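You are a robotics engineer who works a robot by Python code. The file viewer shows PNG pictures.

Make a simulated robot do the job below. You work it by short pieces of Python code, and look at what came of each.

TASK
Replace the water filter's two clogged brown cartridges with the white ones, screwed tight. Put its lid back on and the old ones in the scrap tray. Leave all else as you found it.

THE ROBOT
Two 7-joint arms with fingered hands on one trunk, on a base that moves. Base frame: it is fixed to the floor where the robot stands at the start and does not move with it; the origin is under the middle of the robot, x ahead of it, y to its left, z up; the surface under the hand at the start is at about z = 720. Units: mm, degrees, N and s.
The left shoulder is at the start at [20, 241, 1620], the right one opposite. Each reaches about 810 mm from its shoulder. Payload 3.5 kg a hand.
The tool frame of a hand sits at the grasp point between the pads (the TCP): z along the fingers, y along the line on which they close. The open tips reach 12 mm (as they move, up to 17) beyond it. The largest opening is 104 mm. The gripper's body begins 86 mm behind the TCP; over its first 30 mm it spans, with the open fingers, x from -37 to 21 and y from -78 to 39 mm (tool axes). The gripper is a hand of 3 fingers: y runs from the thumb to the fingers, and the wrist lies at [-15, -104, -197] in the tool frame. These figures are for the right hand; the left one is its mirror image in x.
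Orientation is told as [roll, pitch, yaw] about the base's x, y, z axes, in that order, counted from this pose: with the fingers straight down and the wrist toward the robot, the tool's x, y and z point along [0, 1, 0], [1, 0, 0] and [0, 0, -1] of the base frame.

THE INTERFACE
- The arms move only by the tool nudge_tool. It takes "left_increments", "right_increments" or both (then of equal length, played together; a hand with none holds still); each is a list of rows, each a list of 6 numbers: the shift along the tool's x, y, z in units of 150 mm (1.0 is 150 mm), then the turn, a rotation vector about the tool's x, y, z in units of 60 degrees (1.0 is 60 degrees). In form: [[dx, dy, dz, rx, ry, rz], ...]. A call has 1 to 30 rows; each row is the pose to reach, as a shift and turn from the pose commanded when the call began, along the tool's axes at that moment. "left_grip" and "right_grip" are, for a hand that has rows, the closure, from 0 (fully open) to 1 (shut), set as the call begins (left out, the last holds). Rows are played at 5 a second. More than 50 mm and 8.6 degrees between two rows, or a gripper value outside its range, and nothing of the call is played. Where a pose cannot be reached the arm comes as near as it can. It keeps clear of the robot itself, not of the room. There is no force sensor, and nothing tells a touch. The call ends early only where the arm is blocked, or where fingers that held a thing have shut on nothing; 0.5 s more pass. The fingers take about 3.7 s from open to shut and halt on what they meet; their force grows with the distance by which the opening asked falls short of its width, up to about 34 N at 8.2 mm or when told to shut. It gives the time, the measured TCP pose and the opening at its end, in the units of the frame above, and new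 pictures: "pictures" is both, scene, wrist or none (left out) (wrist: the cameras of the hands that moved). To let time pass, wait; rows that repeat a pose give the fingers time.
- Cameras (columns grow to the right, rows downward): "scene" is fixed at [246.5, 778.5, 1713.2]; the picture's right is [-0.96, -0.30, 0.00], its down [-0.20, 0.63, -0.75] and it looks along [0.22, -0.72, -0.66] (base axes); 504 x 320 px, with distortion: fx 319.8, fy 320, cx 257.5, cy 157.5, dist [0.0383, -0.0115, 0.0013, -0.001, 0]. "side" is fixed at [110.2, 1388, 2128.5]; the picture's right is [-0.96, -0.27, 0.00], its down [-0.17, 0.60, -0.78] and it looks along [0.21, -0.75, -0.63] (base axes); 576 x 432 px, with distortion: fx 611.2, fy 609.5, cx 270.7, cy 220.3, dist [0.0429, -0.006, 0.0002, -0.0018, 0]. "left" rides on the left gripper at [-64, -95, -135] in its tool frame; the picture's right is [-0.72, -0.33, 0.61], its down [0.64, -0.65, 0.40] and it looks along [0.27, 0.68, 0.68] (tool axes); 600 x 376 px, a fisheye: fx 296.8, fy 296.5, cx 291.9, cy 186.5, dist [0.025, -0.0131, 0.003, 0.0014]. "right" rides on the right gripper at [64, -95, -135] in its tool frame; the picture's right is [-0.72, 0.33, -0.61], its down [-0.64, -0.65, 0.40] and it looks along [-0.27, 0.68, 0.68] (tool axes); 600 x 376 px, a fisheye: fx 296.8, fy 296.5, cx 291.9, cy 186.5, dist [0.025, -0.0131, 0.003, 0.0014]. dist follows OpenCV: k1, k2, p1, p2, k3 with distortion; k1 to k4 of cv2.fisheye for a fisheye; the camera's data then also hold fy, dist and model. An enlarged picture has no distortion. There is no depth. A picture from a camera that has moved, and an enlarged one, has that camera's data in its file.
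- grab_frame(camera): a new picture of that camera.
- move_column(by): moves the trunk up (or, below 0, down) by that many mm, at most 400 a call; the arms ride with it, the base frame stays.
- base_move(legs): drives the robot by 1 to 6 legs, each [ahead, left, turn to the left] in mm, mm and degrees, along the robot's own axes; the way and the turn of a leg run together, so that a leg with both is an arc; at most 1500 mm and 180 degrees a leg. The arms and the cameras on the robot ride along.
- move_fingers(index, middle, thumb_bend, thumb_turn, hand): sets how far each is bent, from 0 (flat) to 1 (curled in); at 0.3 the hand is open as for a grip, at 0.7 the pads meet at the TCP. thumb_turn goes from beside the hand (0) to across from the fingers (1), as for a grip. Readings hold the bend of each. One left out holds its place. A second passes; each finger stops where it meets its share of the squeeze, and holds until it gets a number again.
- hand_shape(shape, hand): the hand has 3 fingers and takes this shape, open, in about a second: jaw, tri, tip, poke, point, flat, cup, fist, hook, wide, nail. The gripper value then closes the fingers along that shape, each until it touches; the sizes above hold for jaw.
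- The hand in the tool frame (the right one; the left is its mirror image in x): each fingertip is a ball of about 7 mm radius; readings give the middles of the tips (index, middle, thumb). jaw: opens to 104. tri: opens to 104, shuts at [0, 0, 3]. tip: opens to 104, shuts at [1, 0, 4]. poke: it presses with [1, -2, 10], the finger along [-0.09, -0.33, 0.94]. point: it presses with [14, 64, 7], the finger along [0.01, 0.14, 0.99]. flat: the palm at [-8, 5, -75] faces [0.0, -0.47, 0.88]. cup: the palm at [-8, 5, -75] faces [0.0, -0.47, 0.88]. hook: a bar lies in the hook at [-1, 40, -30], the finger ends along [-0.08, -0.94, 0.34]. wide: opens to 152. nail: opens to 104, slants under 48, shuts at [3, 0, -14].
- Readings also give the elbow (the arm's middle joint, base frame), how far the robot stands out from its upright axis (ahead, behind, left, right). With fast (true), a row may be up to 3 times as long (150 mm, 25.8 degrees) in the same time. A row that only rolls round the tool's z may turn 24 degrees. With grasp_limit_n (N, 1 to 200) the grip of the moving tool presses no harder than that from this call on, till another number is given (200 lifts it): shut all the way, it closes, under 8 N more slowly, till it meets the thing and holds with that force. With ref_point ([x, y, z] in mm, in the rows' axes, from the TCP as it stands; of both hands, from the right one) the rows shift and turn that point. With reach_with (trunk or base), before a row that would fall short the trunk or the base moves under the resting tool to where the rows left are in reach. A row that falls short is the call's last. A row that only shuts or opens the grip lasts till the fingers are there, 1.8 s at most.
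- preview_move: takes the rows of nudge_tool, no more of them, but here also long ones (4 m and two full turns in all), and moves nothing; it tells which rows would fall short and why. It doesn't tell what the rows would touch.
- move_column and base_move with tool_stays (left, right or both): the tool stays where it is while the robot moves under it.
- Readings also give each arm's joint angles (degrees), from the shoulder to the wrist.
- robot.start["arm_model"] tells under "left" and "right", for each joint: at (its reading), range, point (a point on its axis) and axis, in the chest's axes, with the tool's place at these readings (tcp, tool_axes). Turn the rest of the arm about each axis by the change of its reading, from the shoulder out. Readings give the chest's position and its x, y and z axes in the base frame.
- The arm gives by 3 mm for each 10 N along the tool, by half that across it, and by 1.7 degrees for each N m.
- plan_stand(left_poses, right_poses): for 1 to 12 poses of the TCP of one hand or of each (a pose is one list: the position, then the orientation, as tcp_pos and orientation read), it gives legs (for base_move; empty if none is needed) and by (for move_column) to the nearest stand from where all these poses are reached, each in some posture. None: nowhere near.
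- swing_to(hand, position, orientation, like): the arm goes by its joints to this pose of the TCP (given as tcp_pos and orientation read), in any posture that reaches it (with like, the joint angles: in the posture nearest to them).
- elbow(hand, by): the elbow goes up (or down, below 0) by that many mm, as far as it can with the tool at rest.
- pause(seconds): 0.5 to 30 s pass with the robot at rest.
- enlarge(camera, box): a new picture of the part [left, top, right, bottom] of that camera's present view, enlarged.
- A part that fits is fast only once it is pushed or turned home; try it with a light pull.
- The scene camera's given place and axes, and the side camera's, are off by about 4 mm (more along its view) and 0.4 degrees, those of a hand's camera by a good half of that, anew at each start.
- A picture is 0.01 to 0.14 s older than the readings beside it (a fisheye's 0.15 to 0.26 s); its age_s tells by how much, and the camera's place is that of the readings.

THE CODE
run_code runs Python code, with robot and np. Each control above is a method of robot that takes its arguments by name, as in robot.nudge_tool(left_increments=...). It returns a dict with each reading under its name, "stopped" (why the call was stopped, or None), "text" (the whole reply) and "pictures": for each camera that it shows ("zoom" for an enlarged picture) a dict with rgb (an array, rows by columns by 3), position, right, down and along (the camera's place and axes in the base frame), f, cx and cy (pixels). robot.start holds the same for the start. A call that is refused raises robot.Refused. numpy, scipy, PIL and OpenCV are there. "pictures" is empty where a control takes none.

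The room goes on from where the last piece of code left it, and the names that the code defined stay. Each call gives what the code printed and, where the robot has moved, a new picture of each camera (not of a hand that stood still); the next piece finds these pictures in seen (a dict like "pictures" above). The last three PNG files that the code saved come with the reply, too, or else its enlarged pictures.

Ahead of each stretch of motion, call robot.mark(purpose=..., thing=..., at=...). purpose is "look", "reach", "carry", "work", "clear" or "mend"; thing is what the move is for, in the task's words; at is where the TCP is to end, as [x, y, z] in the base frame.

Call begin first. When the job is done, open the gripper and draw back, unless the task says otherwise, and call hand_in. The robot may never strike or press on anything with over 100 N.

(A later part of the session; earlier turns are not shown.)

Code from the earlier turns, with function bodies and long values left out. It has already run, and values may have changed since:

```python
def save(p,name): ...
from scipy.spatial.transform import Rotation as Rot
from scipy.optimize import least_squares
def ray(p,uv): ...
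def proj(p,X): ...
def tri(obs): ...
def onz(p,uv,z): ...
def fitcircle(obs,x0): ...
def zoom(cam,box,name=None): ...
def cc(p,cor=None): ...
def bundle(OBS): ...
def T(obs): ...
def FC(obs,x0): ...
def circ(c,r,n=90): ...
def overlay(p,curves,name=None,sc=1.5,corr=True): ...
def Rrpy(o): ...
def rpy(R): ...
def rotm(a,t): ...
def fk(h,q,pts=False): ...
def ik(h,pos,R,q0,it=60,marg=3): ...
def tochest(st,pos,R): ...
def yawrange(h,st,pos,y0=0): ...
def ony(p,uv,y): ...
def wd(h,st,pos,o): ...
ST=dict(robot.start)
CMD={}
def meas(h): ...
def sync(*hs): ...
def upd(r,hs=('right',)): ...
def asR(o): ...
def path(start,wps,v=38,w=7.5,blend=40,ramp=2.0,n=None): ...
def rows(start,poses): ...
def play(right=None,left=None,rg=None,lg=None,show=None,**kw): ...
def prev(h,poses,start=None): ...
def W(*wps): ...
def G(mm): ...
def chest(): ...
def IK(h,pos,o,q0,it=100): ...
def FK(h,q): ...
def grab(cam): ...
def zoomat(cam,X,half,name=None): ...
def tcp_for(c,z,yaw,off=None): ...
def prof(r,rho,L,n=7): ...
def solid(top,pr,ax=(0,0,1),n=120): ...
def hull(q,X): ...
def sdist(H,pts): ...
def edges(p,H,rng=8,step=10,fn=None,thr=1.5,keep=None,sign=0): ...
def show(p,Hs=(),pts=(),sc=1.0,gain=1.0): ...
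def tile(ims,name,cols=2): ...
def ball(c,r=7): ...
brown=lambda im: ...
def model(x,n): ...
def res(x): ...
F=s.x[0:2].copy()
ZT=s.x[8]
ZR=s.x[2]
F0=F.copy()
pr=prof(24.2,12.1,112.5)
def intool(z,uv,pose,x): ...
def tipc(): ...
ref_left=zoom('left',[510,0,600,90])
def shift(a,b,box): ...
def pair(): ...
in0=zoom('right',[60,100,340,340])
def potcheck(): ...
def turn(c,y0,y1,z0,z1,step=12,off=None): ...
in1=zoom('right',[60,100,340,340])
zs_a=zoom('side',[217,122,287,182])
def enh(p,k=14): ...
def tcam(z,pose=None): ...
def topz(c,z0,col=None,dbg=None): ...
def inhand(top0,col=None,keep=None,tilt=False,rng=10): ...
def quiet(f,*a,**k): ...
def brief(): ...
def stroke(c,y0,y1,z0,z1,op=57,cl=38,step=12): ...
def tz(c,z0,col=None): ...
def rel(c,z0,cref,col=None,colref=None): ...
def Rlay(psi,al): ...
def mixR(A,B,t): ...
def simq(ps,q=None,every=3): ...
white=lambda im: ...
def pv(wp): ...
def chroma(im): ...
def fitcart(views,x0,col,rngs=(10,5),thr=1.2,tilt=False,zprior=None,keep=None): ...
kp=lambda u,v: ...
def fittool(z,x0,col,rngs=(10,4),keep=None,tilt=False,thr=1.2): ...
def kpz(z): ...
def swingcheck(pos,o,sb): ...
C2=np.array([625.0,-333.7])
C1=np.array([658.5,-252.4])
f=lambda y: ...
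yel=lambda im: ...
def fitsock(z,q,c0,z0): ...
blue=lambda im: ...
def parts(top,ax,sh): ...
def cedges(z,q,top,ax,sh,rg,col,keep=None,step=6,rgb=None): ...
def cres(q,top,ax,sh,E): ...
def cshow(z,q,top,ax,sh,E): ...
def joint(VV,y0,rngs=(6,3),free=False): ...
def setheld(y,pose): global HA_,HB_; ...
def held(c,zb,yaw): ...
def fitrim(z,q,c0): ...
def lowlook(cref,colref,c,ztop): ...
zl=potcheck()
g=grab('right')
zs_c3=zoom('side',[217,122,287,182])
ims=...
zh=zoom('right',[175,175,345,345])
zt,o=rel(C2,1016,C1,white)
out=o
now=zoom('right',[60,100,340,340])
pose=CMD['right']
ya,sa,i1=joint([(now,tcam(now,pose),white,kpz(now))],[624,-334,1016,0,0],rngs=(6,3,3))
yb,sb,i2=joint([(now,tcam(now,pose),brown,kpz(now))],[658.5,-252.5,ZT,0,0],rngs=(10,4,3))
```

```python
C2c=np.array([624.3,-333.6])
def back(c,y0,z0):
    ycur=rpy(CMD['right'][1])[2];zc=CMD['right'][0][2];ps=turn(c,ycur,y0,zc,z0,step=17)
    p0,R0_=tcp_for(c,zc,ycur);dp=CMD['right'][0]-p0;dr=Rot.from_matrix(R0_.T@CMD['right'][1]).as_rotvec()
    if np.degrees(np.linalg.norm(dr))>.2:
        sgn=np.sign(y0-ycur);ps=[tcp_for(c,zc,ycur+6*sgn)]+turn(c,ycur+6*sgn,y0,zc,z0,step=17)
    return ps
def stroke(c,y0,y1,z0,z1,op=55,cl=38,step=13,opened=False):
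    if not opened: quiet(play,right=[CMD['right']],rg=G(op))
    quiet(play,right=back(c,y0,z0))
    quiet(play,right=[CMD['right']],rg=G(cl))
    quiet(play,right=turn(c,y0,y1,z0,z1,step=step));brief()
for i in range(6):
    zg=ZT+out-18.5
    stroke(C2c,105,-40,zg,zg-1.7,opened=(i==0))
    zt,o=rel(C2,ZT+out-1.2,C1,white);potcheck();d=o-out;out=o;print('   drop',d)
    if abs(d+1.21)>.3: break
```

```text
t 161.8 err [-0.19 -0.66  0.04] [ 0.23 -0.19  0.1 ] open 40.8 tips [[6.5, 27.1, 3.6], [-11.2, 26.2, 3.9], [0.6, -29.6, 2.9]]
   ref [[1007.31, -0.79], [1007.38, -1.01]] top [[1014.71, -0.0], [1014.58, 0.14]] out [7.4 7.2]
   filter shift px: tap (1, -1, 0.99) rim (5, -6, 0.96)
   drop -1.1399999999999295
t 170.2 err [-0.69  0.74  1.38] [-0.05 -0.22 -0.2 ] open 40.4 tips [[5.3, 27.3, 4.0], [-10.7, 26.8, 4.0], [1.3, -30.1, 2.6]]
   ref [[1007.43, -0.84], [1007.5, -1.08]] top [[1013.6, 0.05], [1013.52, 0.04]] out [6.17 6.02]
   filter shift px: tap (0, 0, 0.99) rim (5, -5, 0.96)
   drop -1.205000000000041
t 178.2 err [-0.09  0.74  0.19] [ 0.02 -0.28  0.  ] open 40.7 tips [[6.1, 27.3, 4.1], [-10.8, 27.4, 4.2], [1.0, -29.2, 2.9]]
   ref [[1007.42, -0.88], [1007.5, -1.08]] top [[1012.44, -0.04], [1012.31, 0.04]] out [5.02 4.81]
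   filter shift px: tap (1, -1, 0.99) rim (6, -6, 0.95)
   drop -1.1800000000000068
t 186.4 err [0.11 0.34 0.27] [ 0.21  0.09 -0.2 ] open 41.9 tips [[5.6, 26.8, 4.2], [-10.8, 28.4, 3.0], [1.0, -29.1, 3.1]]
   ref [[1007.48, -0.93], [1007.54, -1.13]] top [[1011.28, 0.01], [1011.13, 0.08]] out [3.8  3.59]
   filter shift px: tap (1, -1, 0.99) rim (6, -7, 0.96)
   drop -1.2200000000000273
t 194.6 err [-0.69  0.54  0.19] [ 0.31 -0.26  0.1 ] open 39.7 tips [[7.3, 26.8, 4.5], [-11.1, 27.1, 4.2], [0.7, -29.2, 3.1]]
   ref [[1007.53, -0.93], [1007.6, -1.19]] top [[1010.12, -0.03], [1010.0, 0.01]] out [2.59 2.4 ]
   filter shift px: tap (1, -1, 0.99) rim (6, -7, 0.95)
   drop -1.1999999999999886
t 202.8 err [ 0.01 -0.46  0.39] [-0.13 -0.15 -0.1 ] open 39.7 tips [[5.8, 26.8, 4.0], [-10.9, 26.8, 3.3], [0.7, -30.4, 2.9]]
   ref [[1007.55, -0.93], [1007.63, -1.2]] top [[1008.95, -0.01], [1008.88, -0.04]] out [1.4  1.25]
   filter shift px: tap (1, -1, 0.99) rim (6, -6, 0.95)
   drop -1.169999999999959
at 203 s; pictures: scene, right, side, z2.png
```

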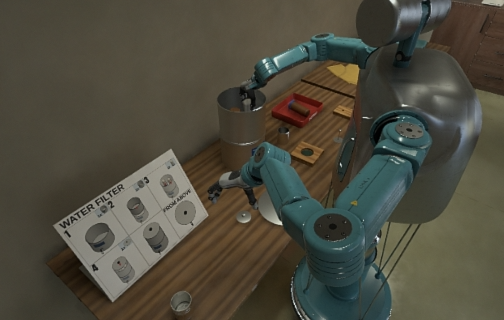

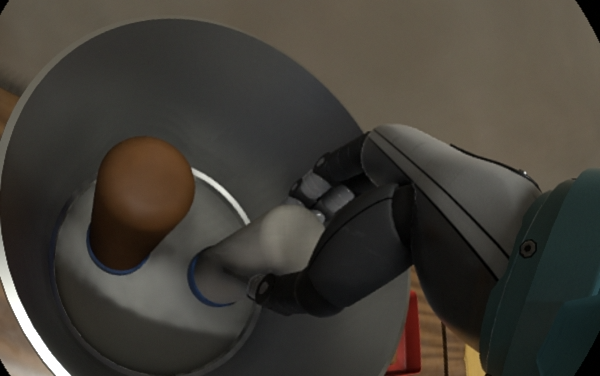

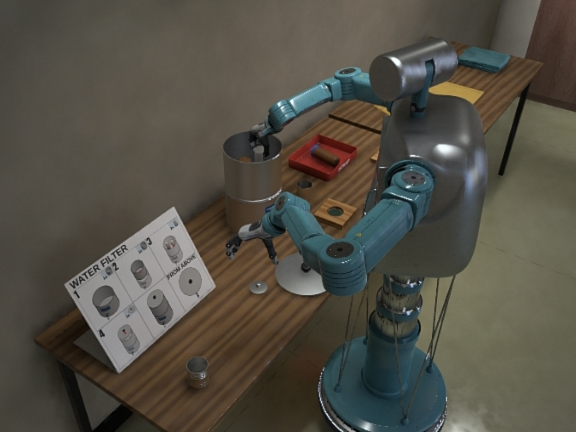

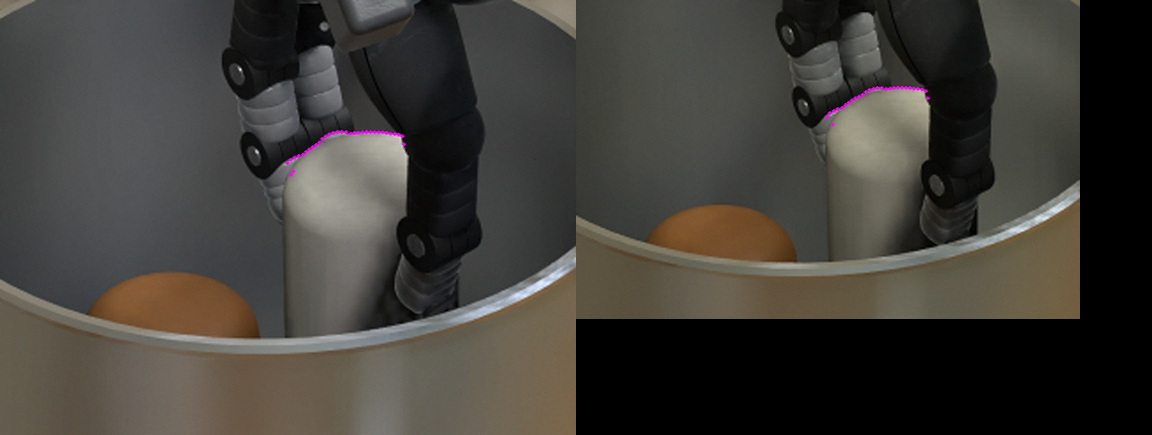

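```python
zg=ZT+out-18
stroke(C2c,105,20,zg,zg-1.0,step=12)
zt,o=rel(C2,ZT+out-.5,C1,white);potcheck();d=o-out;out=o;print('   drop',d)
if out>.3 and abs(d+.71)<.3:
    quiet(play,right=turn(C2c,20,-35,zg-1,zg-1.4,step=8));brief()
    zt,o=rel(C2,ZT+out-.3,C1,white);potcheck();d=o-out;out=o;print('   drop',d)
```

```text
t 210.3 err [ 0.03  0.49 -0.34] [ 0.03 -0.09  0.  ] open 40.8 tips [[5.8, 27.2, 4.8], [-11.1, 26.9, 3.7], [0.1, -29.5, 3.2]]
   ref [[1007.62, -1.01], [1007.68, -1.24]] top [[1008.21, -0.54], [1008.18, -0.55]] out [0.59 0.5 ]
   filter shift px: tap (0, 0, 0.99) rim (5, -5, 0.96)
   drop -0.7800000000000296
t 212.5 err [ 0.99  0.44 -0.04] [ 0.13 -0.34 -0.1 ] open 40.7 tips [[5.8, 27.2, 4.8], [-11.1, 26.9, 3.7], [0.1, -29.5, 3.2]]
   ref [[1007.65, -0.98], [1007.71, -1.27]] top [[1007.88, 0.08], [1007.81, -0.22]] out [0.23 0.1 ]
   filter shift px: tap (1, -1, 0.99) rim (7, -7, 0.95)
   drop -0.3800000000000523
at 212 s; pictures: scene, right, side, z2.png
```

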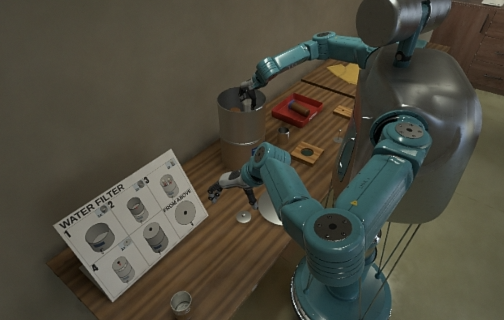

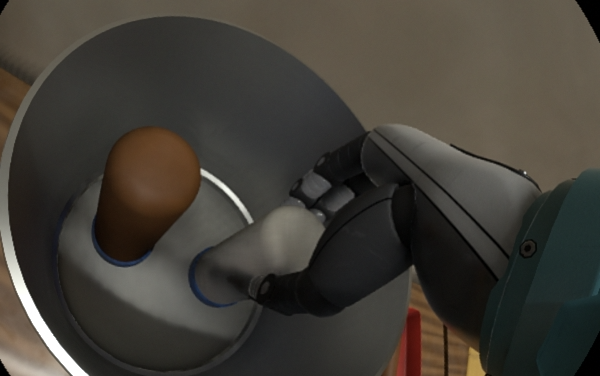

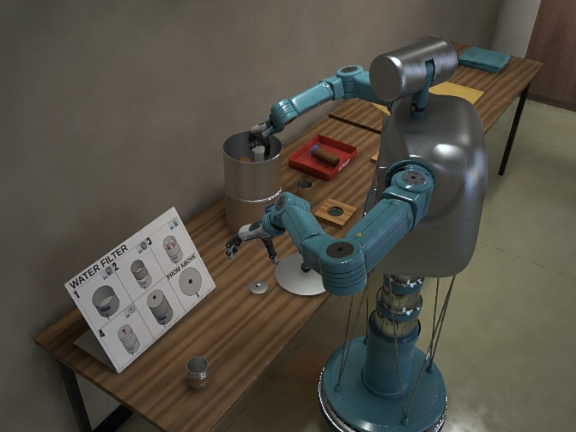

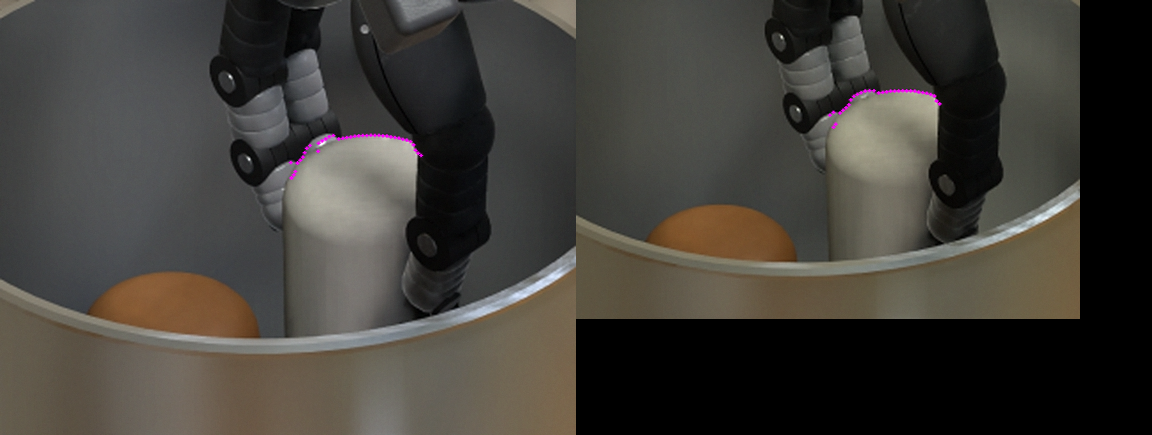

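```python
zg=989.5
stroke(C2c,65,25,zg,zg-.4,step=6,cl=34)
zt,o=rel(C2,ZT+.3,C1,white);potcheck();d=o-out;out=o;print('   drop',d)
```

```text
t 218.7 err [-1.44  0.21  0.1 ] [ 0.22 -0.    0.7 ] open 38.4 tips [[6.4, 27.0, 4.4], [-11.2, 28.2, 3.8], [-3.6, -27.8, 2.7]]
   ref [[1007.97, -0.74], [1008.02, -0.97]] top [[1007.64, -0.7], [1007.61, -0.73]] out [-0.33 -0.41]
   filter shift px: tap (0, 0, 0.98) rim (6, -6, 0.95)
   drop -0.5349999999999682
at 219 s; pictures: scene, right, side, z2.png
```

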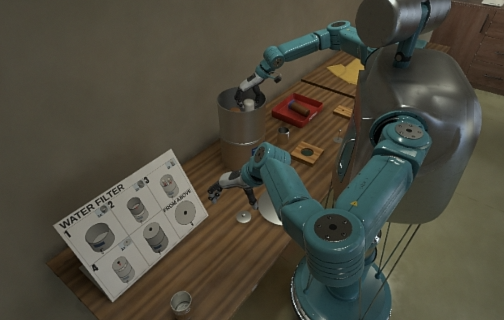

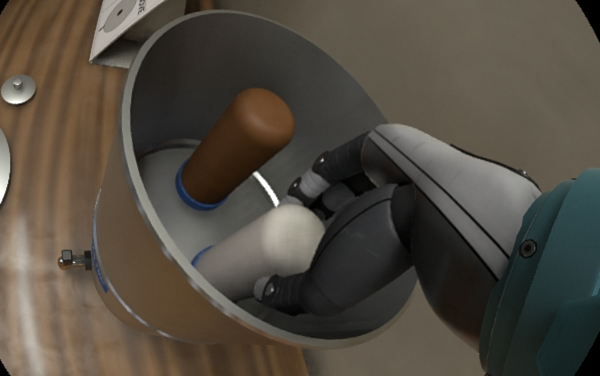

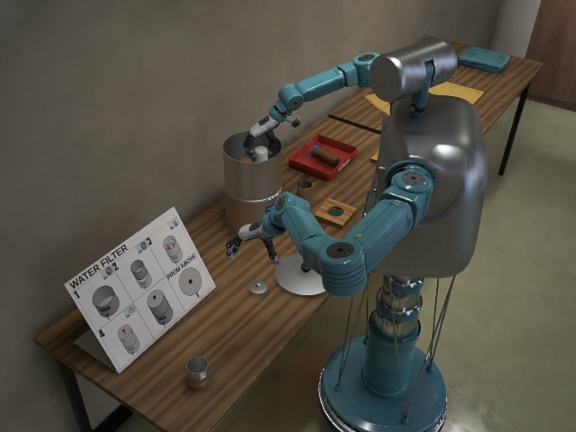

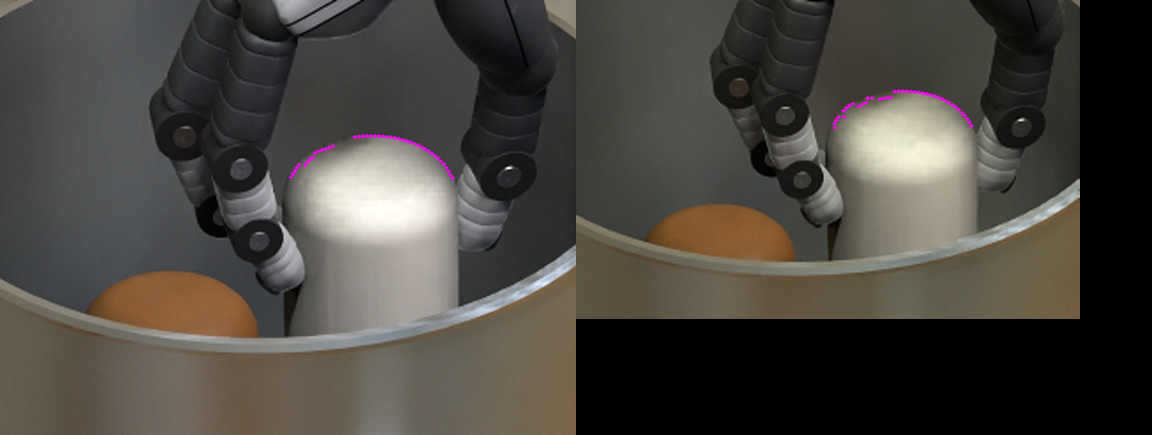

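```python
quiet(play,right=turn(C2c,25,0,zg-.4,zg-.5,step=5));brief()
zt,o=rel(C2,ZT+.3,C1,white);potcheck();d=o-out;out=o;print('   drop',d)
```

```text
t 220.3 err [-0.1  0.   1. ] [ 0.2 -0.3  0.8] open 38.5 tips [[6.4, 27.0, 4.4], [-12.4, 27.4, 4.3], [0.9, -28.1, 2.7]]
Traceback (most recent call last):
  File "code68", line 3, in <module>
    zt,o=rel(C2,ZT+.3,C1,white);potcheck();d=o-out;out=o;print('   drop',d)
         ~~~^^^^^^^^^^^^^^^^^^^
  File "code36", line 3, in rel
    a=np.array(topz(cref,ZT+.4,colref));b=np.array(topz(c,z0,col,dbg='z2.png'));print('   ref',a.tolist(),'top',b.tolist(),'out',b[:,0]-a[:,0]);return b[:,0].mean(),(b[:,0]-a[:,0]).mean()
                                                                                                                                        ~^^^^^
IndexError: too many indices for array: array is 1-dimensional, but 2 were indexed
at 220 s; pictures: scene, right, side, z2.png
```

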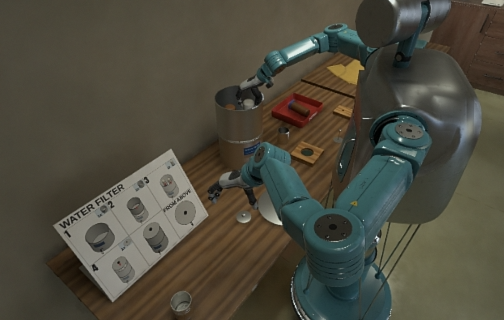

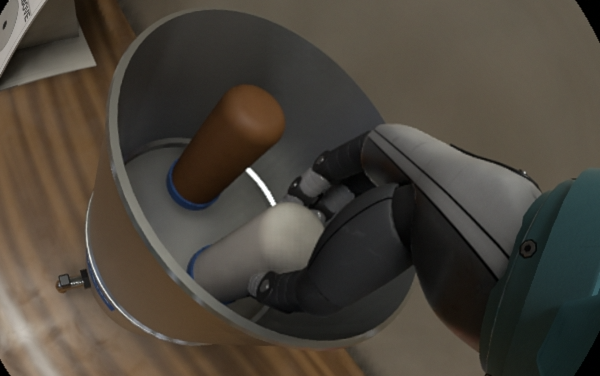

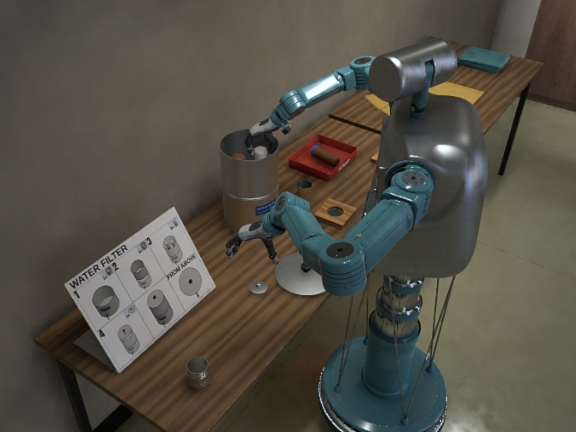

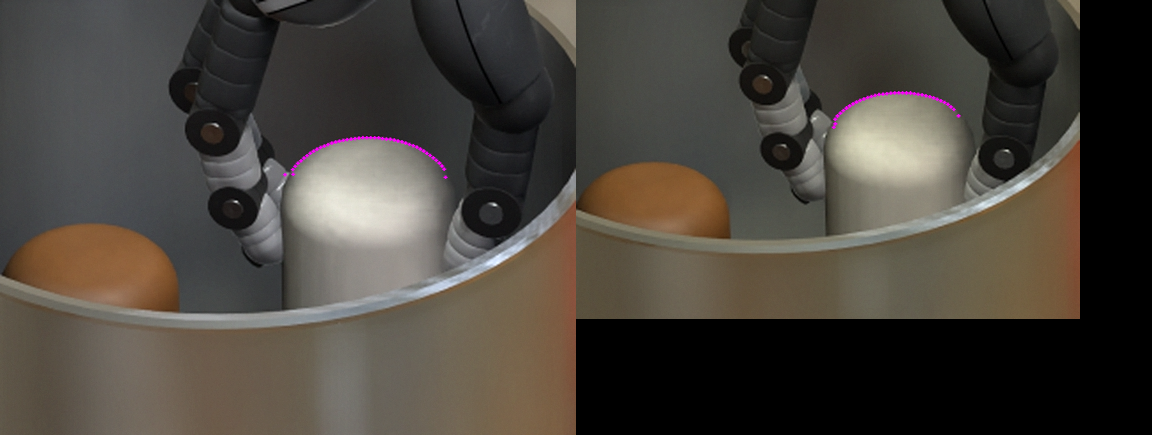

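```python
def rot2(v,a): return (rotm([0,0,1],np.radians(a))[:2,:2])@np.array(v)
def potpose(Fg,C1g,C2g,col1,col2,name='z1.png'):
    out=[];ims=[]
    for cam,box in (('side',[210,120,290,184]),('scene',[208,76,274,124])):
        z=zoom(cam,box);q=cc(z);x=np.array(Fg,float);M=lambda x:circ([x[0],x[1],ZR],98.4,240)[:-1];Hs=[];Es=[]
        for rg in (8,3):
            e=edges(z,hull(q,M(x)),rg,10,thr=3,fn=lambda im:im.mean(2),sign=1)
            x=least_squares(lambda x:sdist(hull(q,M(x)),e),x,loss='cauchy',f_scale=.4).x
        Hs.append(hull(q,M(x)));Es.append(e);o=list(x)
        for c,col in ((C1g,col1),(C2g,col2)):
            c=np.array(c,float);M2=lambda c:solid([c[0],c[1],ZT],pr)
            if col:
              for rg in (8,3):
                t=proj(q,[*c,ZT-8])[0];e=edges(z,hull(q,M2(c)),rg,4,fn=col,sign=-1,thr=2.5,keep=lambda u,v:v<t[1]).reshape(-1,2)
                if len(e)>4: c=least_squares(lambda c:sdist(hull(q,M2(c)),e),c,loss='cauchy',f_scale=.4).x
              Hs.append(hull(q,M2(c)));Es.append(e)
            o+=list(c)
        out.append(o);ims.append(show(z,Hs,Es,gain=1.6))
    tile(ims,name);o=np.array(out);print(o);o=o.mean(0);v=o[2:4]-o[4:6];print('pair heading',np.degrees(np.arctan2(v[1],v[0])).round(1),'len',np.linalg.norm(v).round(1));return o[:2],o[2:4],o[4:6]
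c2=np.array([625,-333.5])
Fn,C1n,C2n=potpose(c2+rot2([16.8,40.7],-19),c2+rot2([33.6,81.4],-19),c2,brown,white)
g=grab('right');print('tap',onz(cc(g),(63,279),789),'was',[525.4,-242.4])
zl=zoom('left',[500,0,600,90],'z2.png')
```

```text
[[ 656.07 -303.04  686.52 -271.02  625.36 -333.78]
 [ 655.76 -303.09  686.19 -270.93  624.92 -333.57]]
pair heading 45.7 len 87.6
tap [ 550.96 -223.58  789.  ] was [525.4, -242.4]
at 220 s; pictures: z1.png, z2.png
```

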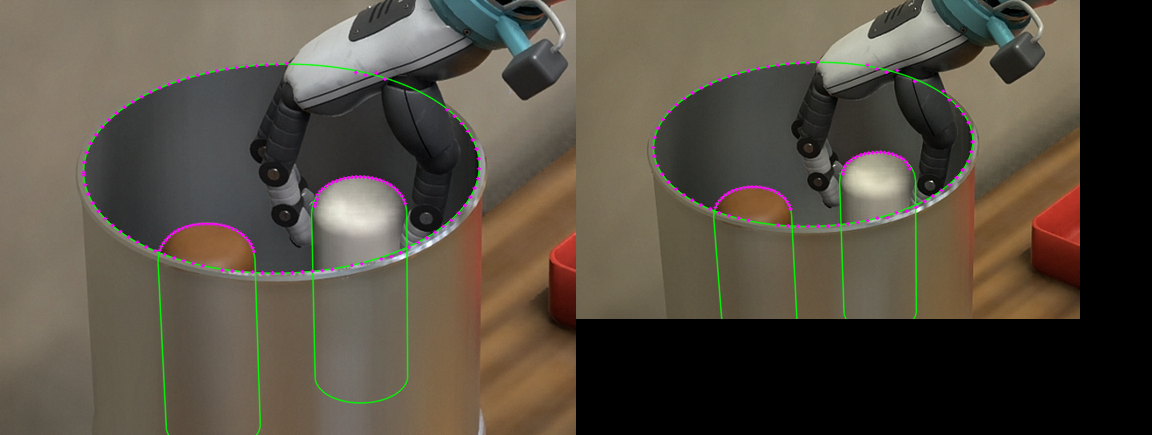

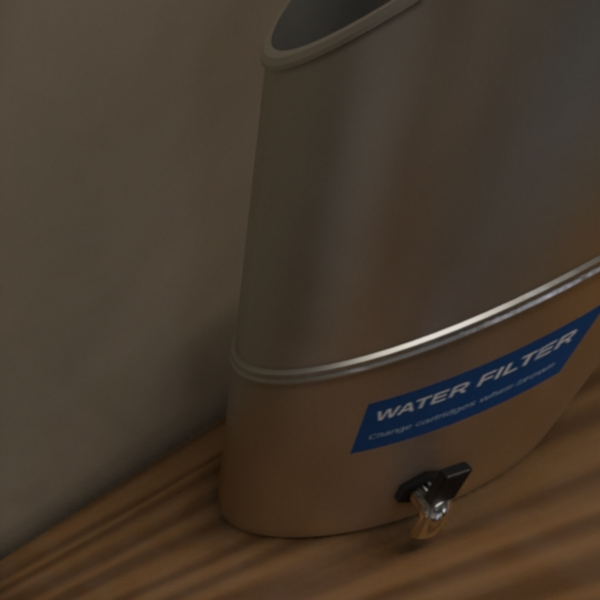

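```python
def rimpinch(Fc,hd,z,tilt):
    R=Rrpy([0,0,hd-180])@Rot.from_euler('y',tilt,degrees=True).as_matrix()
    return np.array([*(Fc+rot2([99.3,0],hd)),z]),R
def about(pose,c,a):
    Rz=rotm([0,0,1],np.radians(a));c3=np.array([c[0],c[1],0]);return c3+Rz@(pose[0]-c3),Rz@pose[1]
LP=rimpinch(Fn,107,1025,15);print(LP[0],'wrist',LP[0]+LP[1]@[15,-104,-197])
LHOME=CMD['left']
up=lambda P,d:(P[0]+[0,0,d],P[1])
wpL=[(np.array([590,-100,1075.]),mixR(LHOME[1],LP[1],.8)),up(LP,50)]
r=robot.preview_move(left_increments=rows(CMD['left'],wpL+[LP,about(LP,C2n,11),about(LP,C2n,22)]),right_increments=rows(CMD['right'],[tcp_for(C2c,989.5,28)]*5));print(r['text'])
```

```text
[ 626.88 -208.11 1025.  ] wrist [ 561.57 -119.32 1219.17]
left hand would fall short: row 2, 3, 4 (row 2: joint 7 at its end (1 is at the shoulder); short by 56.0 mm and 7.0 degrees; another posture of the arm reaches the last pose; with reach_with the robot looks for a place from which the rows are in reach)
left fingertips at the last pose, as now bent (base frame): [[612.0, -265.0, 1020.0], [625.0, -255.0, 1024.0], [542.0, -171.0, 1023.0]]
right fingertips at the last pose, as now bent (base frame): [[644.0, -314.0, 985.0], [653.0, -330.0, 985.0], [598.0, -344.0, 986.0]]
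at 220 s; pictures: scene, side
```

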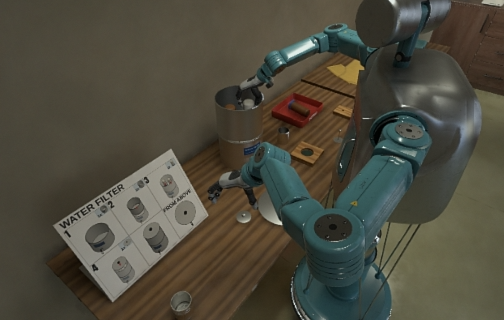

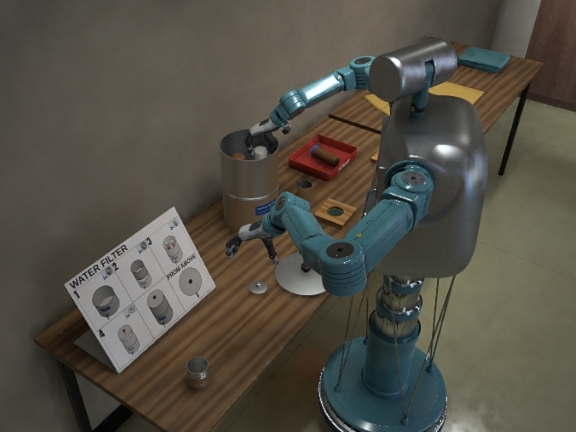

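```python
for hd in (107,115,122,130):
  for tl in (0,12,25):
    LP=rimpinch(Fn,hd,1025,tl);wpL=[(np.array([570,-110,1075.]),mixR(LHOME[1],LP[1],.8)),up(LP,40)]
    r=robot.preview_move(left_increments=rows(CMD['left'],wpL+[LP,about(LP,C2n,11),about(LP,C2n,22),up(about(LP,C2n,22),40)]),right_increments=rows(CMD['right'],[tcp_for(C2c,989.5,35)]*6));print(hd,tl,r['text'].split('\n')[0][:150])
```

```text
107 0 left hand would fall short: row 2, 3, 4 (row 2: joint 7 at its end (1 is at the shoulder); short by 93.0 mm and 12.0 degrees; another posture of the a
107 12 left hand would fall short: row 2, 3, 4 (row 2: joint 7 at its end (1 is at the shoulder); short by 57.0 mm and 8.0 degrees; another posture of the ar
107 25 left hand would fall short: row 2, 3 (row 2: joint 7 at its end (1 is at the shoulder); short by 10.0 mm and 1.0 degrees; another posture of the arm r
115 0 left hand would fall short: row 2, 3, 4 (row 2: joint 7 at its end (1 is at the shoulder); short by 52.0 mm and 6.0 degrees; another posture of the ar
115 12 left hand would fall short: row 2, 3 (row 2: joint 7 at its end (1 is at the shoulder); short by 16.0 mm and 2.0 degrees; another posture of the arm r
115 25 every row is in reach
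122 0 left hand would fall short: row 2, 3 (row 2: joint 7 at its end (1 is at the shoulder); short by 11.0 mm and 1.0 degrees; another posture of the arm r
122 12 every row is in reach
122 25 left hand would fall short: row 5, 6 (row 5: joint 2 at its end (1 is at the shoulder); short by 14.0 mm and 7.0 degrees; no clear posture reaches the
130 0 every row is in reach
130 12 left hand would fall short: row 5, 6 (row 5: joint 2 at its end (1 is at the shoulder); short by 11.0 mm and 5.0 degrees; no clear posture reaches the
130 25 left hand would fall short: row 4, 5, 6 (row 4: joint 2 at its end (1 is at the shoulder); short by 12.0 mm and 6.0 degrees; no clear posture reaches
at 220 s; pictures: scene, side
```

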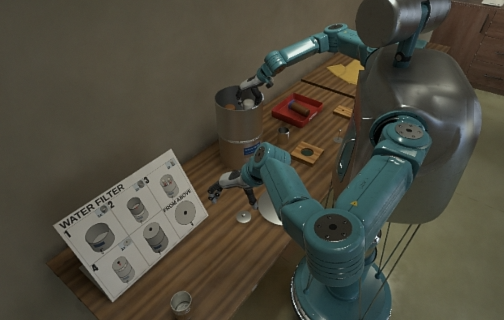

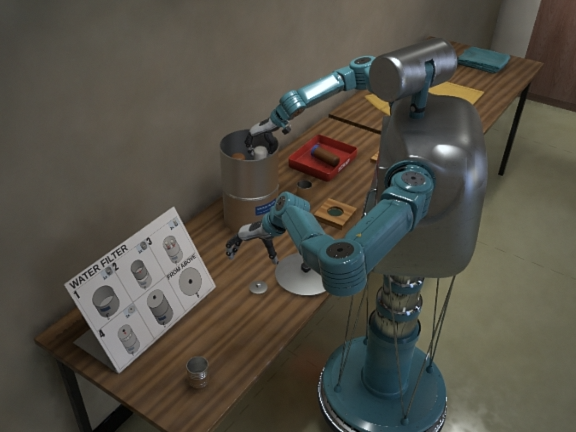

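```python
LP=rimpinch(Fn,122,1025,12)
robot.mark(purpose='mend',thing="water filter, turned along with the cartridge",at=LP[0].tolist())
quiet(play,right=[CMD['right']],rg=G(55))
L=path(CMD['left'],[(np.array([565,-100,1078.]),mixR(LHOME[1],LP[1],.8)),up(LP,42)],v=32)
play(left=L,right=turn(C2c,0,40,989,989.5,step=8),lg=G(40))
Fn,C1n,C2n=potpose(Fn,C1n,C2n,brown,white)
p,R=CMD['left'];tl=np.array(ST['left_fingertips'])@R.T+p
a=zoomat('side',LP[0],35);b=zoomat('right',LP[0]+[0,0,20],70);c=zoomat('left',LP[0]+[0,0,20],90)
tile([show(z,[hull(cc(z),ball(t)) for t in tl]+[hull(cc(z),ball(LP[0]+[0,0,12],2))],gain=1.5) for z in (a,b,c)],'z2.png')
```

```text
t 225.3 stopped: None chest [105.5, -57.9, 1279.7]
  left [602.6, -220.5, 1066.1] [11.7, 0.3, -57.9] open 37.9 q [94.0, -15.1, -92.9, 58.4, -108.4, 53.6, -166.4] elb [400.0, 101.5, 1274.4]
  right [623.9, -331.5, 988.5] [-0.1, 0.3, 39.7] open 54.7 q [80.7, 65.9, -89.1, 95.6, 87.0, -42.5, -6.4] elb [315.1, -543.8, 1242.6]
   err left [-0.7  -1.64 -0.9 ] [0.1  0.41 0.1 ]
   err right [ 0.33  0.76 -1.  ] [-0.27  0.17 -0.3 ]
[[ 656.1  -303.17  686.54 -271.01  624.42 -332.96]
 [ 655.82 -303.2   686.21 -270.93  629.58 -338.35]]
pair heading 47.5 len 87.8
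at 225 s; pictures: scene, right, left, side, z1.png, z2.png
```

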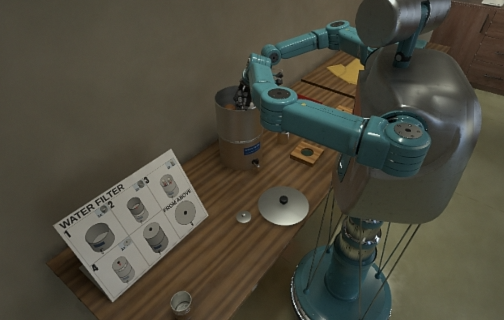

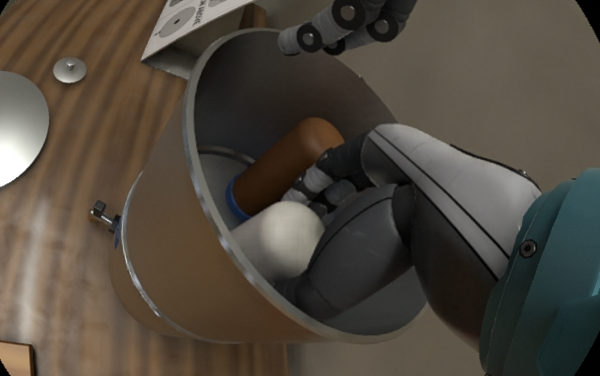

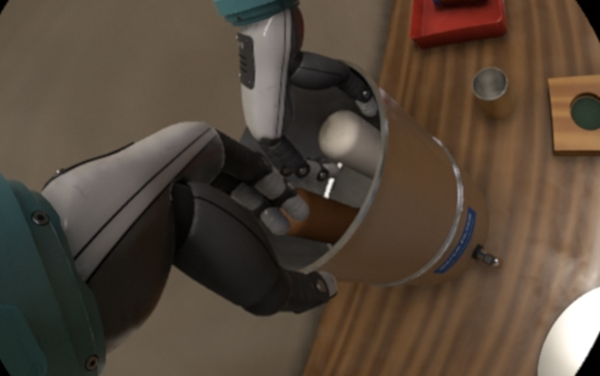

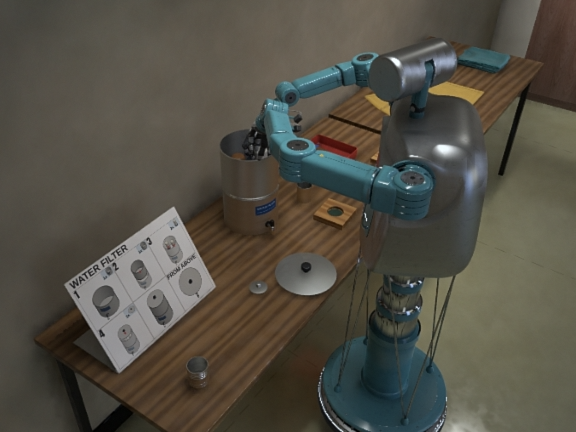

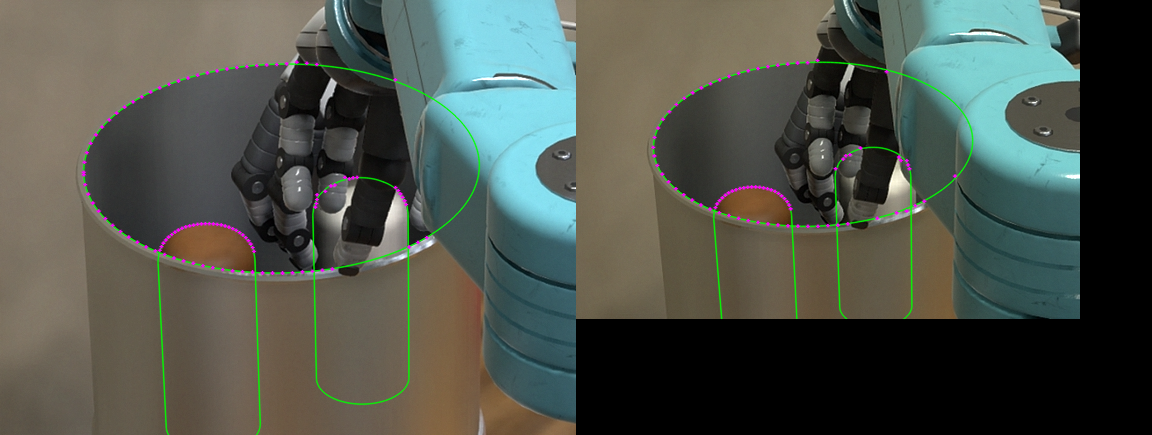

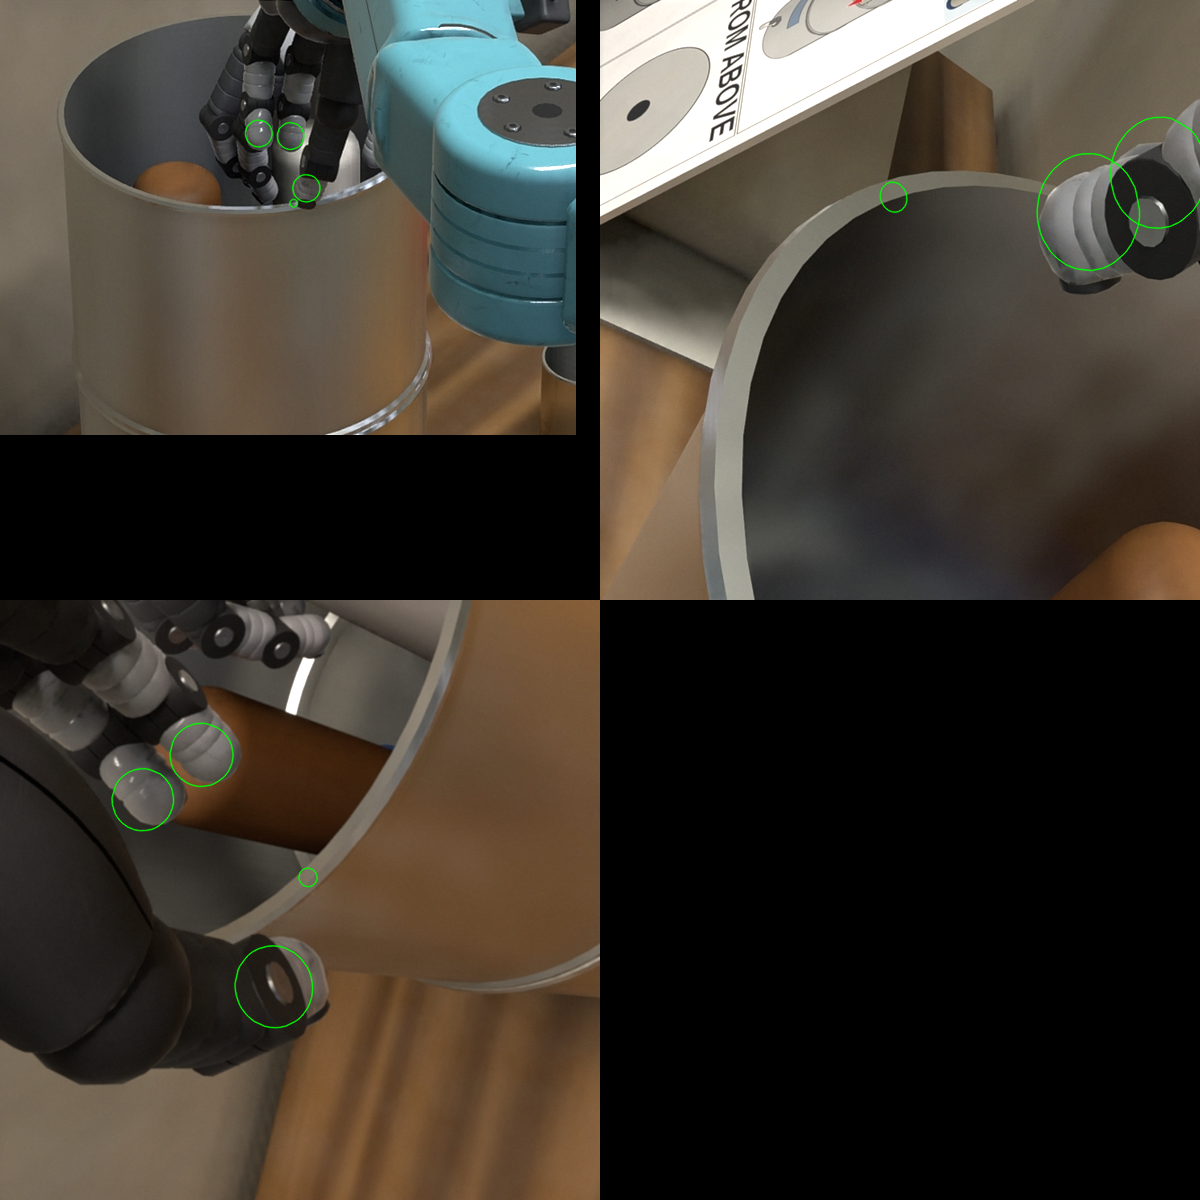

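```python
C2n=np.array([625.1,-333.6])
LP=(LP[0]+[0.3,1.0,0],LP[1])
quiet(play,left=path(CMD['left'],[LP],v=13),right=[CMD['right']],lg=G(22),rg=G(34));brief()
play(left=[LP]*3,lg=1.0);print(ST['left_fingertips'])
robot.mark(purpose='mend',thing="water filter, turned along with the cartridge",at=about(LP,C2n,22)[0].tolist())
tex0=zoom('right',[230,190,330,290])
play(left=[about(LP,C2n,a) for a in (1,3,5,7,9,10.5,11)],right=[CMD['right']]);brief();print(ST['left_fingertips'])
Fm,C1m,_=potpose(C2n+rot2(Fn-C2n,10),C2n+rot2(C1n-C2n,10),C2n,brown,None)
tex1=zoom('right',[230,190,330,290]);tile([enh(tex0,20),enh(tex1,20)],'z2.png')
```

```text
t 227.0 err [ 0.43  0.86 -1.3 ] [-0.2   0.09 -0.3 ] open 39.4 tips [[5.8, 28.3, 4.5], [-11.0, 28.5, 4.8], [0.7, -28.2, 2.8]]
t 228.6 stopped: None chest [105.4, -57.5, 1279.7]
  left [602.1, -218.8, 1024.4] [11.8, 0.2, -57.9] open 0.4 q [89.9, -15.2, -96.2, 57.5, -111.6, 49.6, -165.0] elb [394.9, 102.0, 1255.0]
   err left [-1.5  -0.94 -0.6 ] [0.06 0.28 0.1 ]
[[-6.4, 3.9, 2.8], [8.8, 4.1, 2.7], [-0.3, -7.7, 1.7]]
t 230.3 stopped: None chest [105.9, -57.6, 1279.5]
  left [585.4, -224.1, 1024.2] [12.1, 0.0, -46.7] open 0.0 q [89.0, -17.0, -95.3, 62.2, -123.0, 58.1, -145.9] elb [392.5, 96.1, 1247.8]
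  right [622.9, -332.8, 989.5] [-0.1, 0.0, 40.8] open 38.8 q [80.5, 66.0, -88.9, 95.6, 88.1, -42.3, -8.2] elb [314.2, -546.6, 1242.5]
   err left [ 3.49 -0.01 -0.8 ] [ 0.07 -0.07  0.3 ]
   err right [-0.67 -0.54  0.  ] [-0.08 -0.06  0.8 ]
t 230.3 err [-0.67 -0.54  0.  ] [-0.08 -0.06  0.8 ] open 38.8 tips [[6.2, 26.8, 3.3], [-10.9, 26.9, 3.4], [-3.1, -28.8, 2.6]]
[[-6.4, 3.9, 2.8], [12.2, 4.5, 2.5], [1.2, -8.0, 2.0]]
[[ 650.04 -300.71  675.98 -264.83  625.1  -333.6 ]
 [ 649.81 -300.81  675.62 -264.75  625.1  -333.6 ]]
pair heading 53.6 len 85.5
at 230 s; pictures: scene, right, left, side, z1.png, z2.png
```

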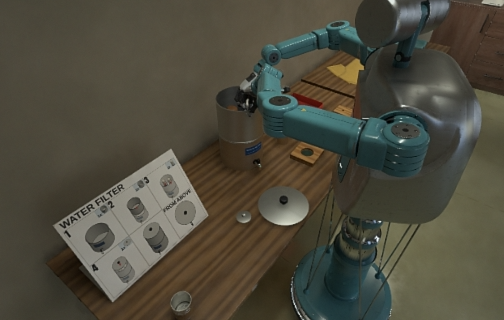

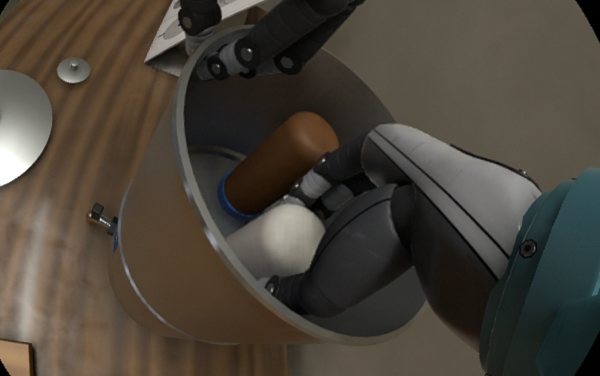

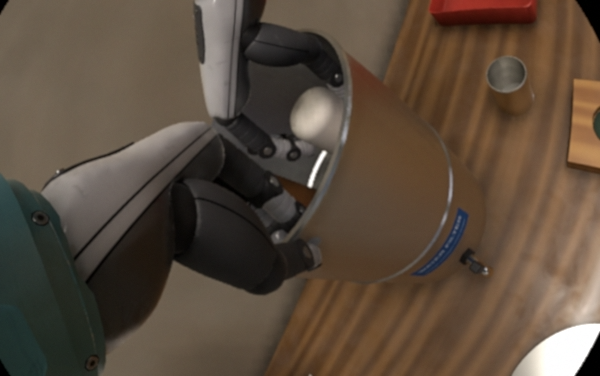

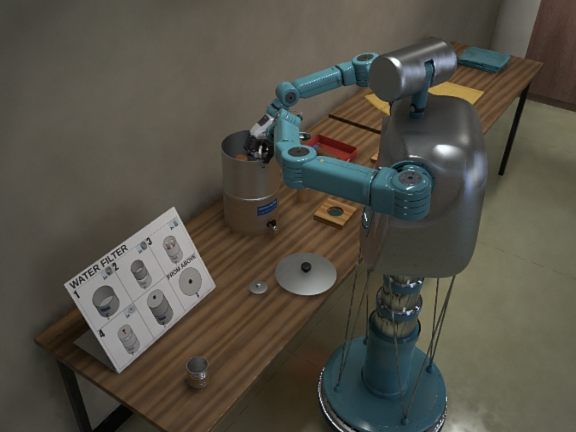

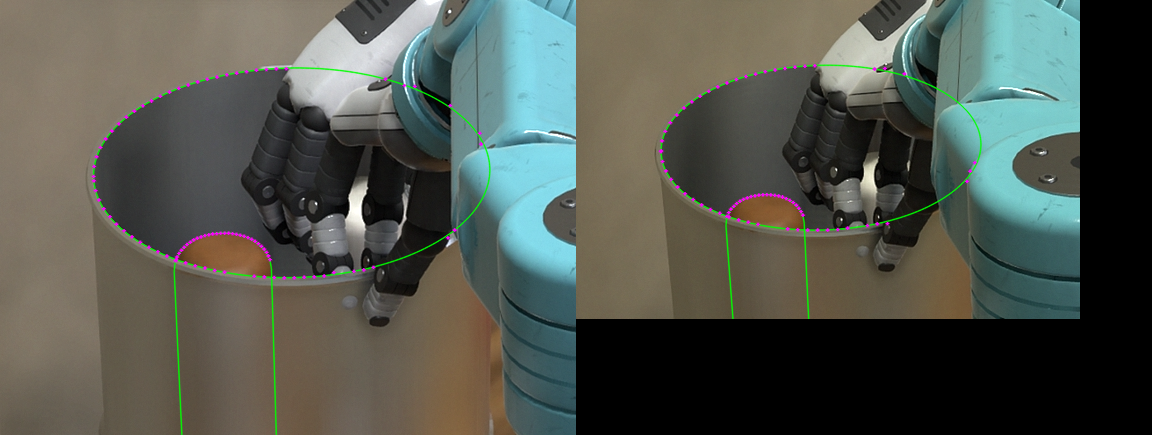

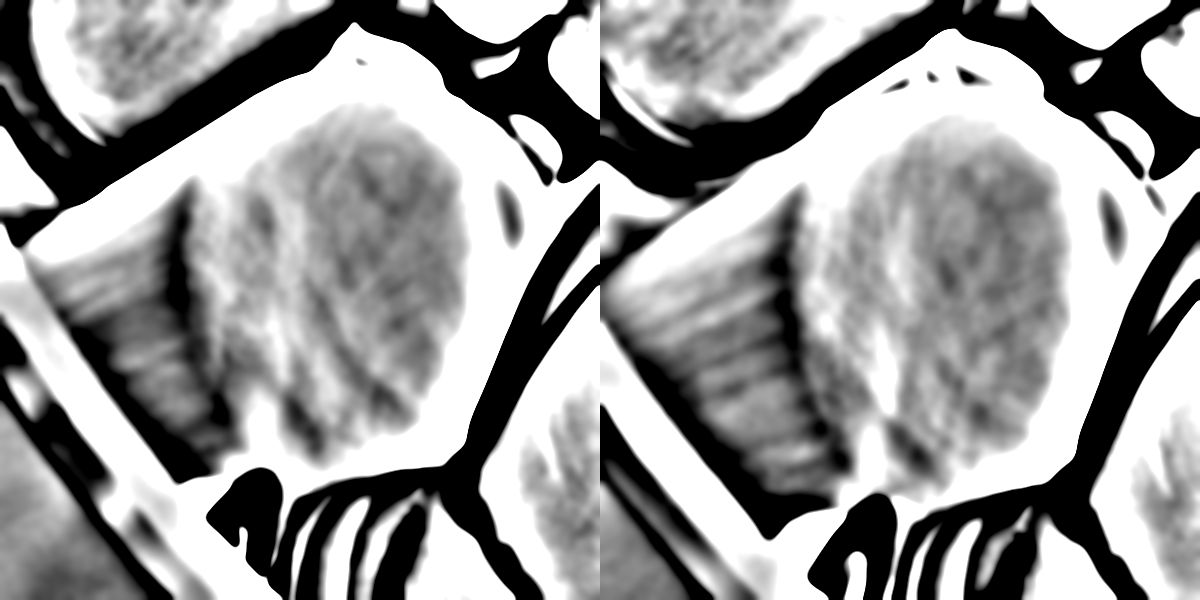

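```python
ps=[about(LP,C2n,a) for a in (12,14,16,18,20,22,23.5,24)]
r=robot.preview_move(left_increments=rows(CMD['left'],ps));print(r['text'][:150])
play(left=ps,right=[CMD['right']]);brief();print(ST['left_fingertips'])
Fm,C1m,_=potpose(C2n+rot2(Fn-C2n,20),C2n+rot2(C1n-C2n,20),C2n,brown,None);v=C1m-Fm;print('heading',np.degrees(np.arctan2(v[1],v[0])),'C2',2*Fm-C1m)
g=grab('right');tex2=zoom('right',[60,150,340,350],'z2.png')
```

```text
every row is in reach
left fingertips at the last pose, as now bent (base frame): [[557.0, -243.0, 1021.0], [569.0, -229.0, 1025.0], [552.0, -231.0, 1
t 232.4 stopped: None chest [105.3, -55.8, 1281.5]
  left [561.1, -232.1, 1023.1] [12.1, 0.1, -33.7] open 0.0 q [86.5, -21.3, -93.3, 63.2, -132.1, 69.9, -130.2] elb [383.1, 67.7, 1242.4]
  right [623.7, -335.7, 989.3] [-0.2, 0.2, 40.5] open 37.9 q [80.3, 66.1, -88.9, 95.1, 88.3, -42.3, -8.7] elb [311.9, -547.6, 1246.2]
   err left [ 2.72  4.51 -1.9 ] [0.14 0.03 0.3 ]
   err right [ 0.13 -3.44 -0.2 ] [-0.28  0.02  0.5 ]
t 232.4 err [ 0.13 -3.44 -0.2 ] [-0.28  0.02  0.5 ] open 37.9 tips [[4.3, 27.1, 4.1], [-11.1, 23.5, 3.0], [-1.5, -28.4, 2.6]]
[[-6.4, 3.9, 2.8], [13.0, 5.8, 2.6], [1.2, -8.0, 2.0]]
[[ 638.84 -296.02  657.78 -256.06  625.1  -333.6 ]
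 [ 638.63 -296.17  657.34 -256.13  625.1  -333.6 ]]
pair heading 67.3 len 84.0
heading 64.80010404118157 C2 [ 619.91 -336.1 ]
at 232 s; pictures: scene, right, left, side, z1.png, z2.png
```

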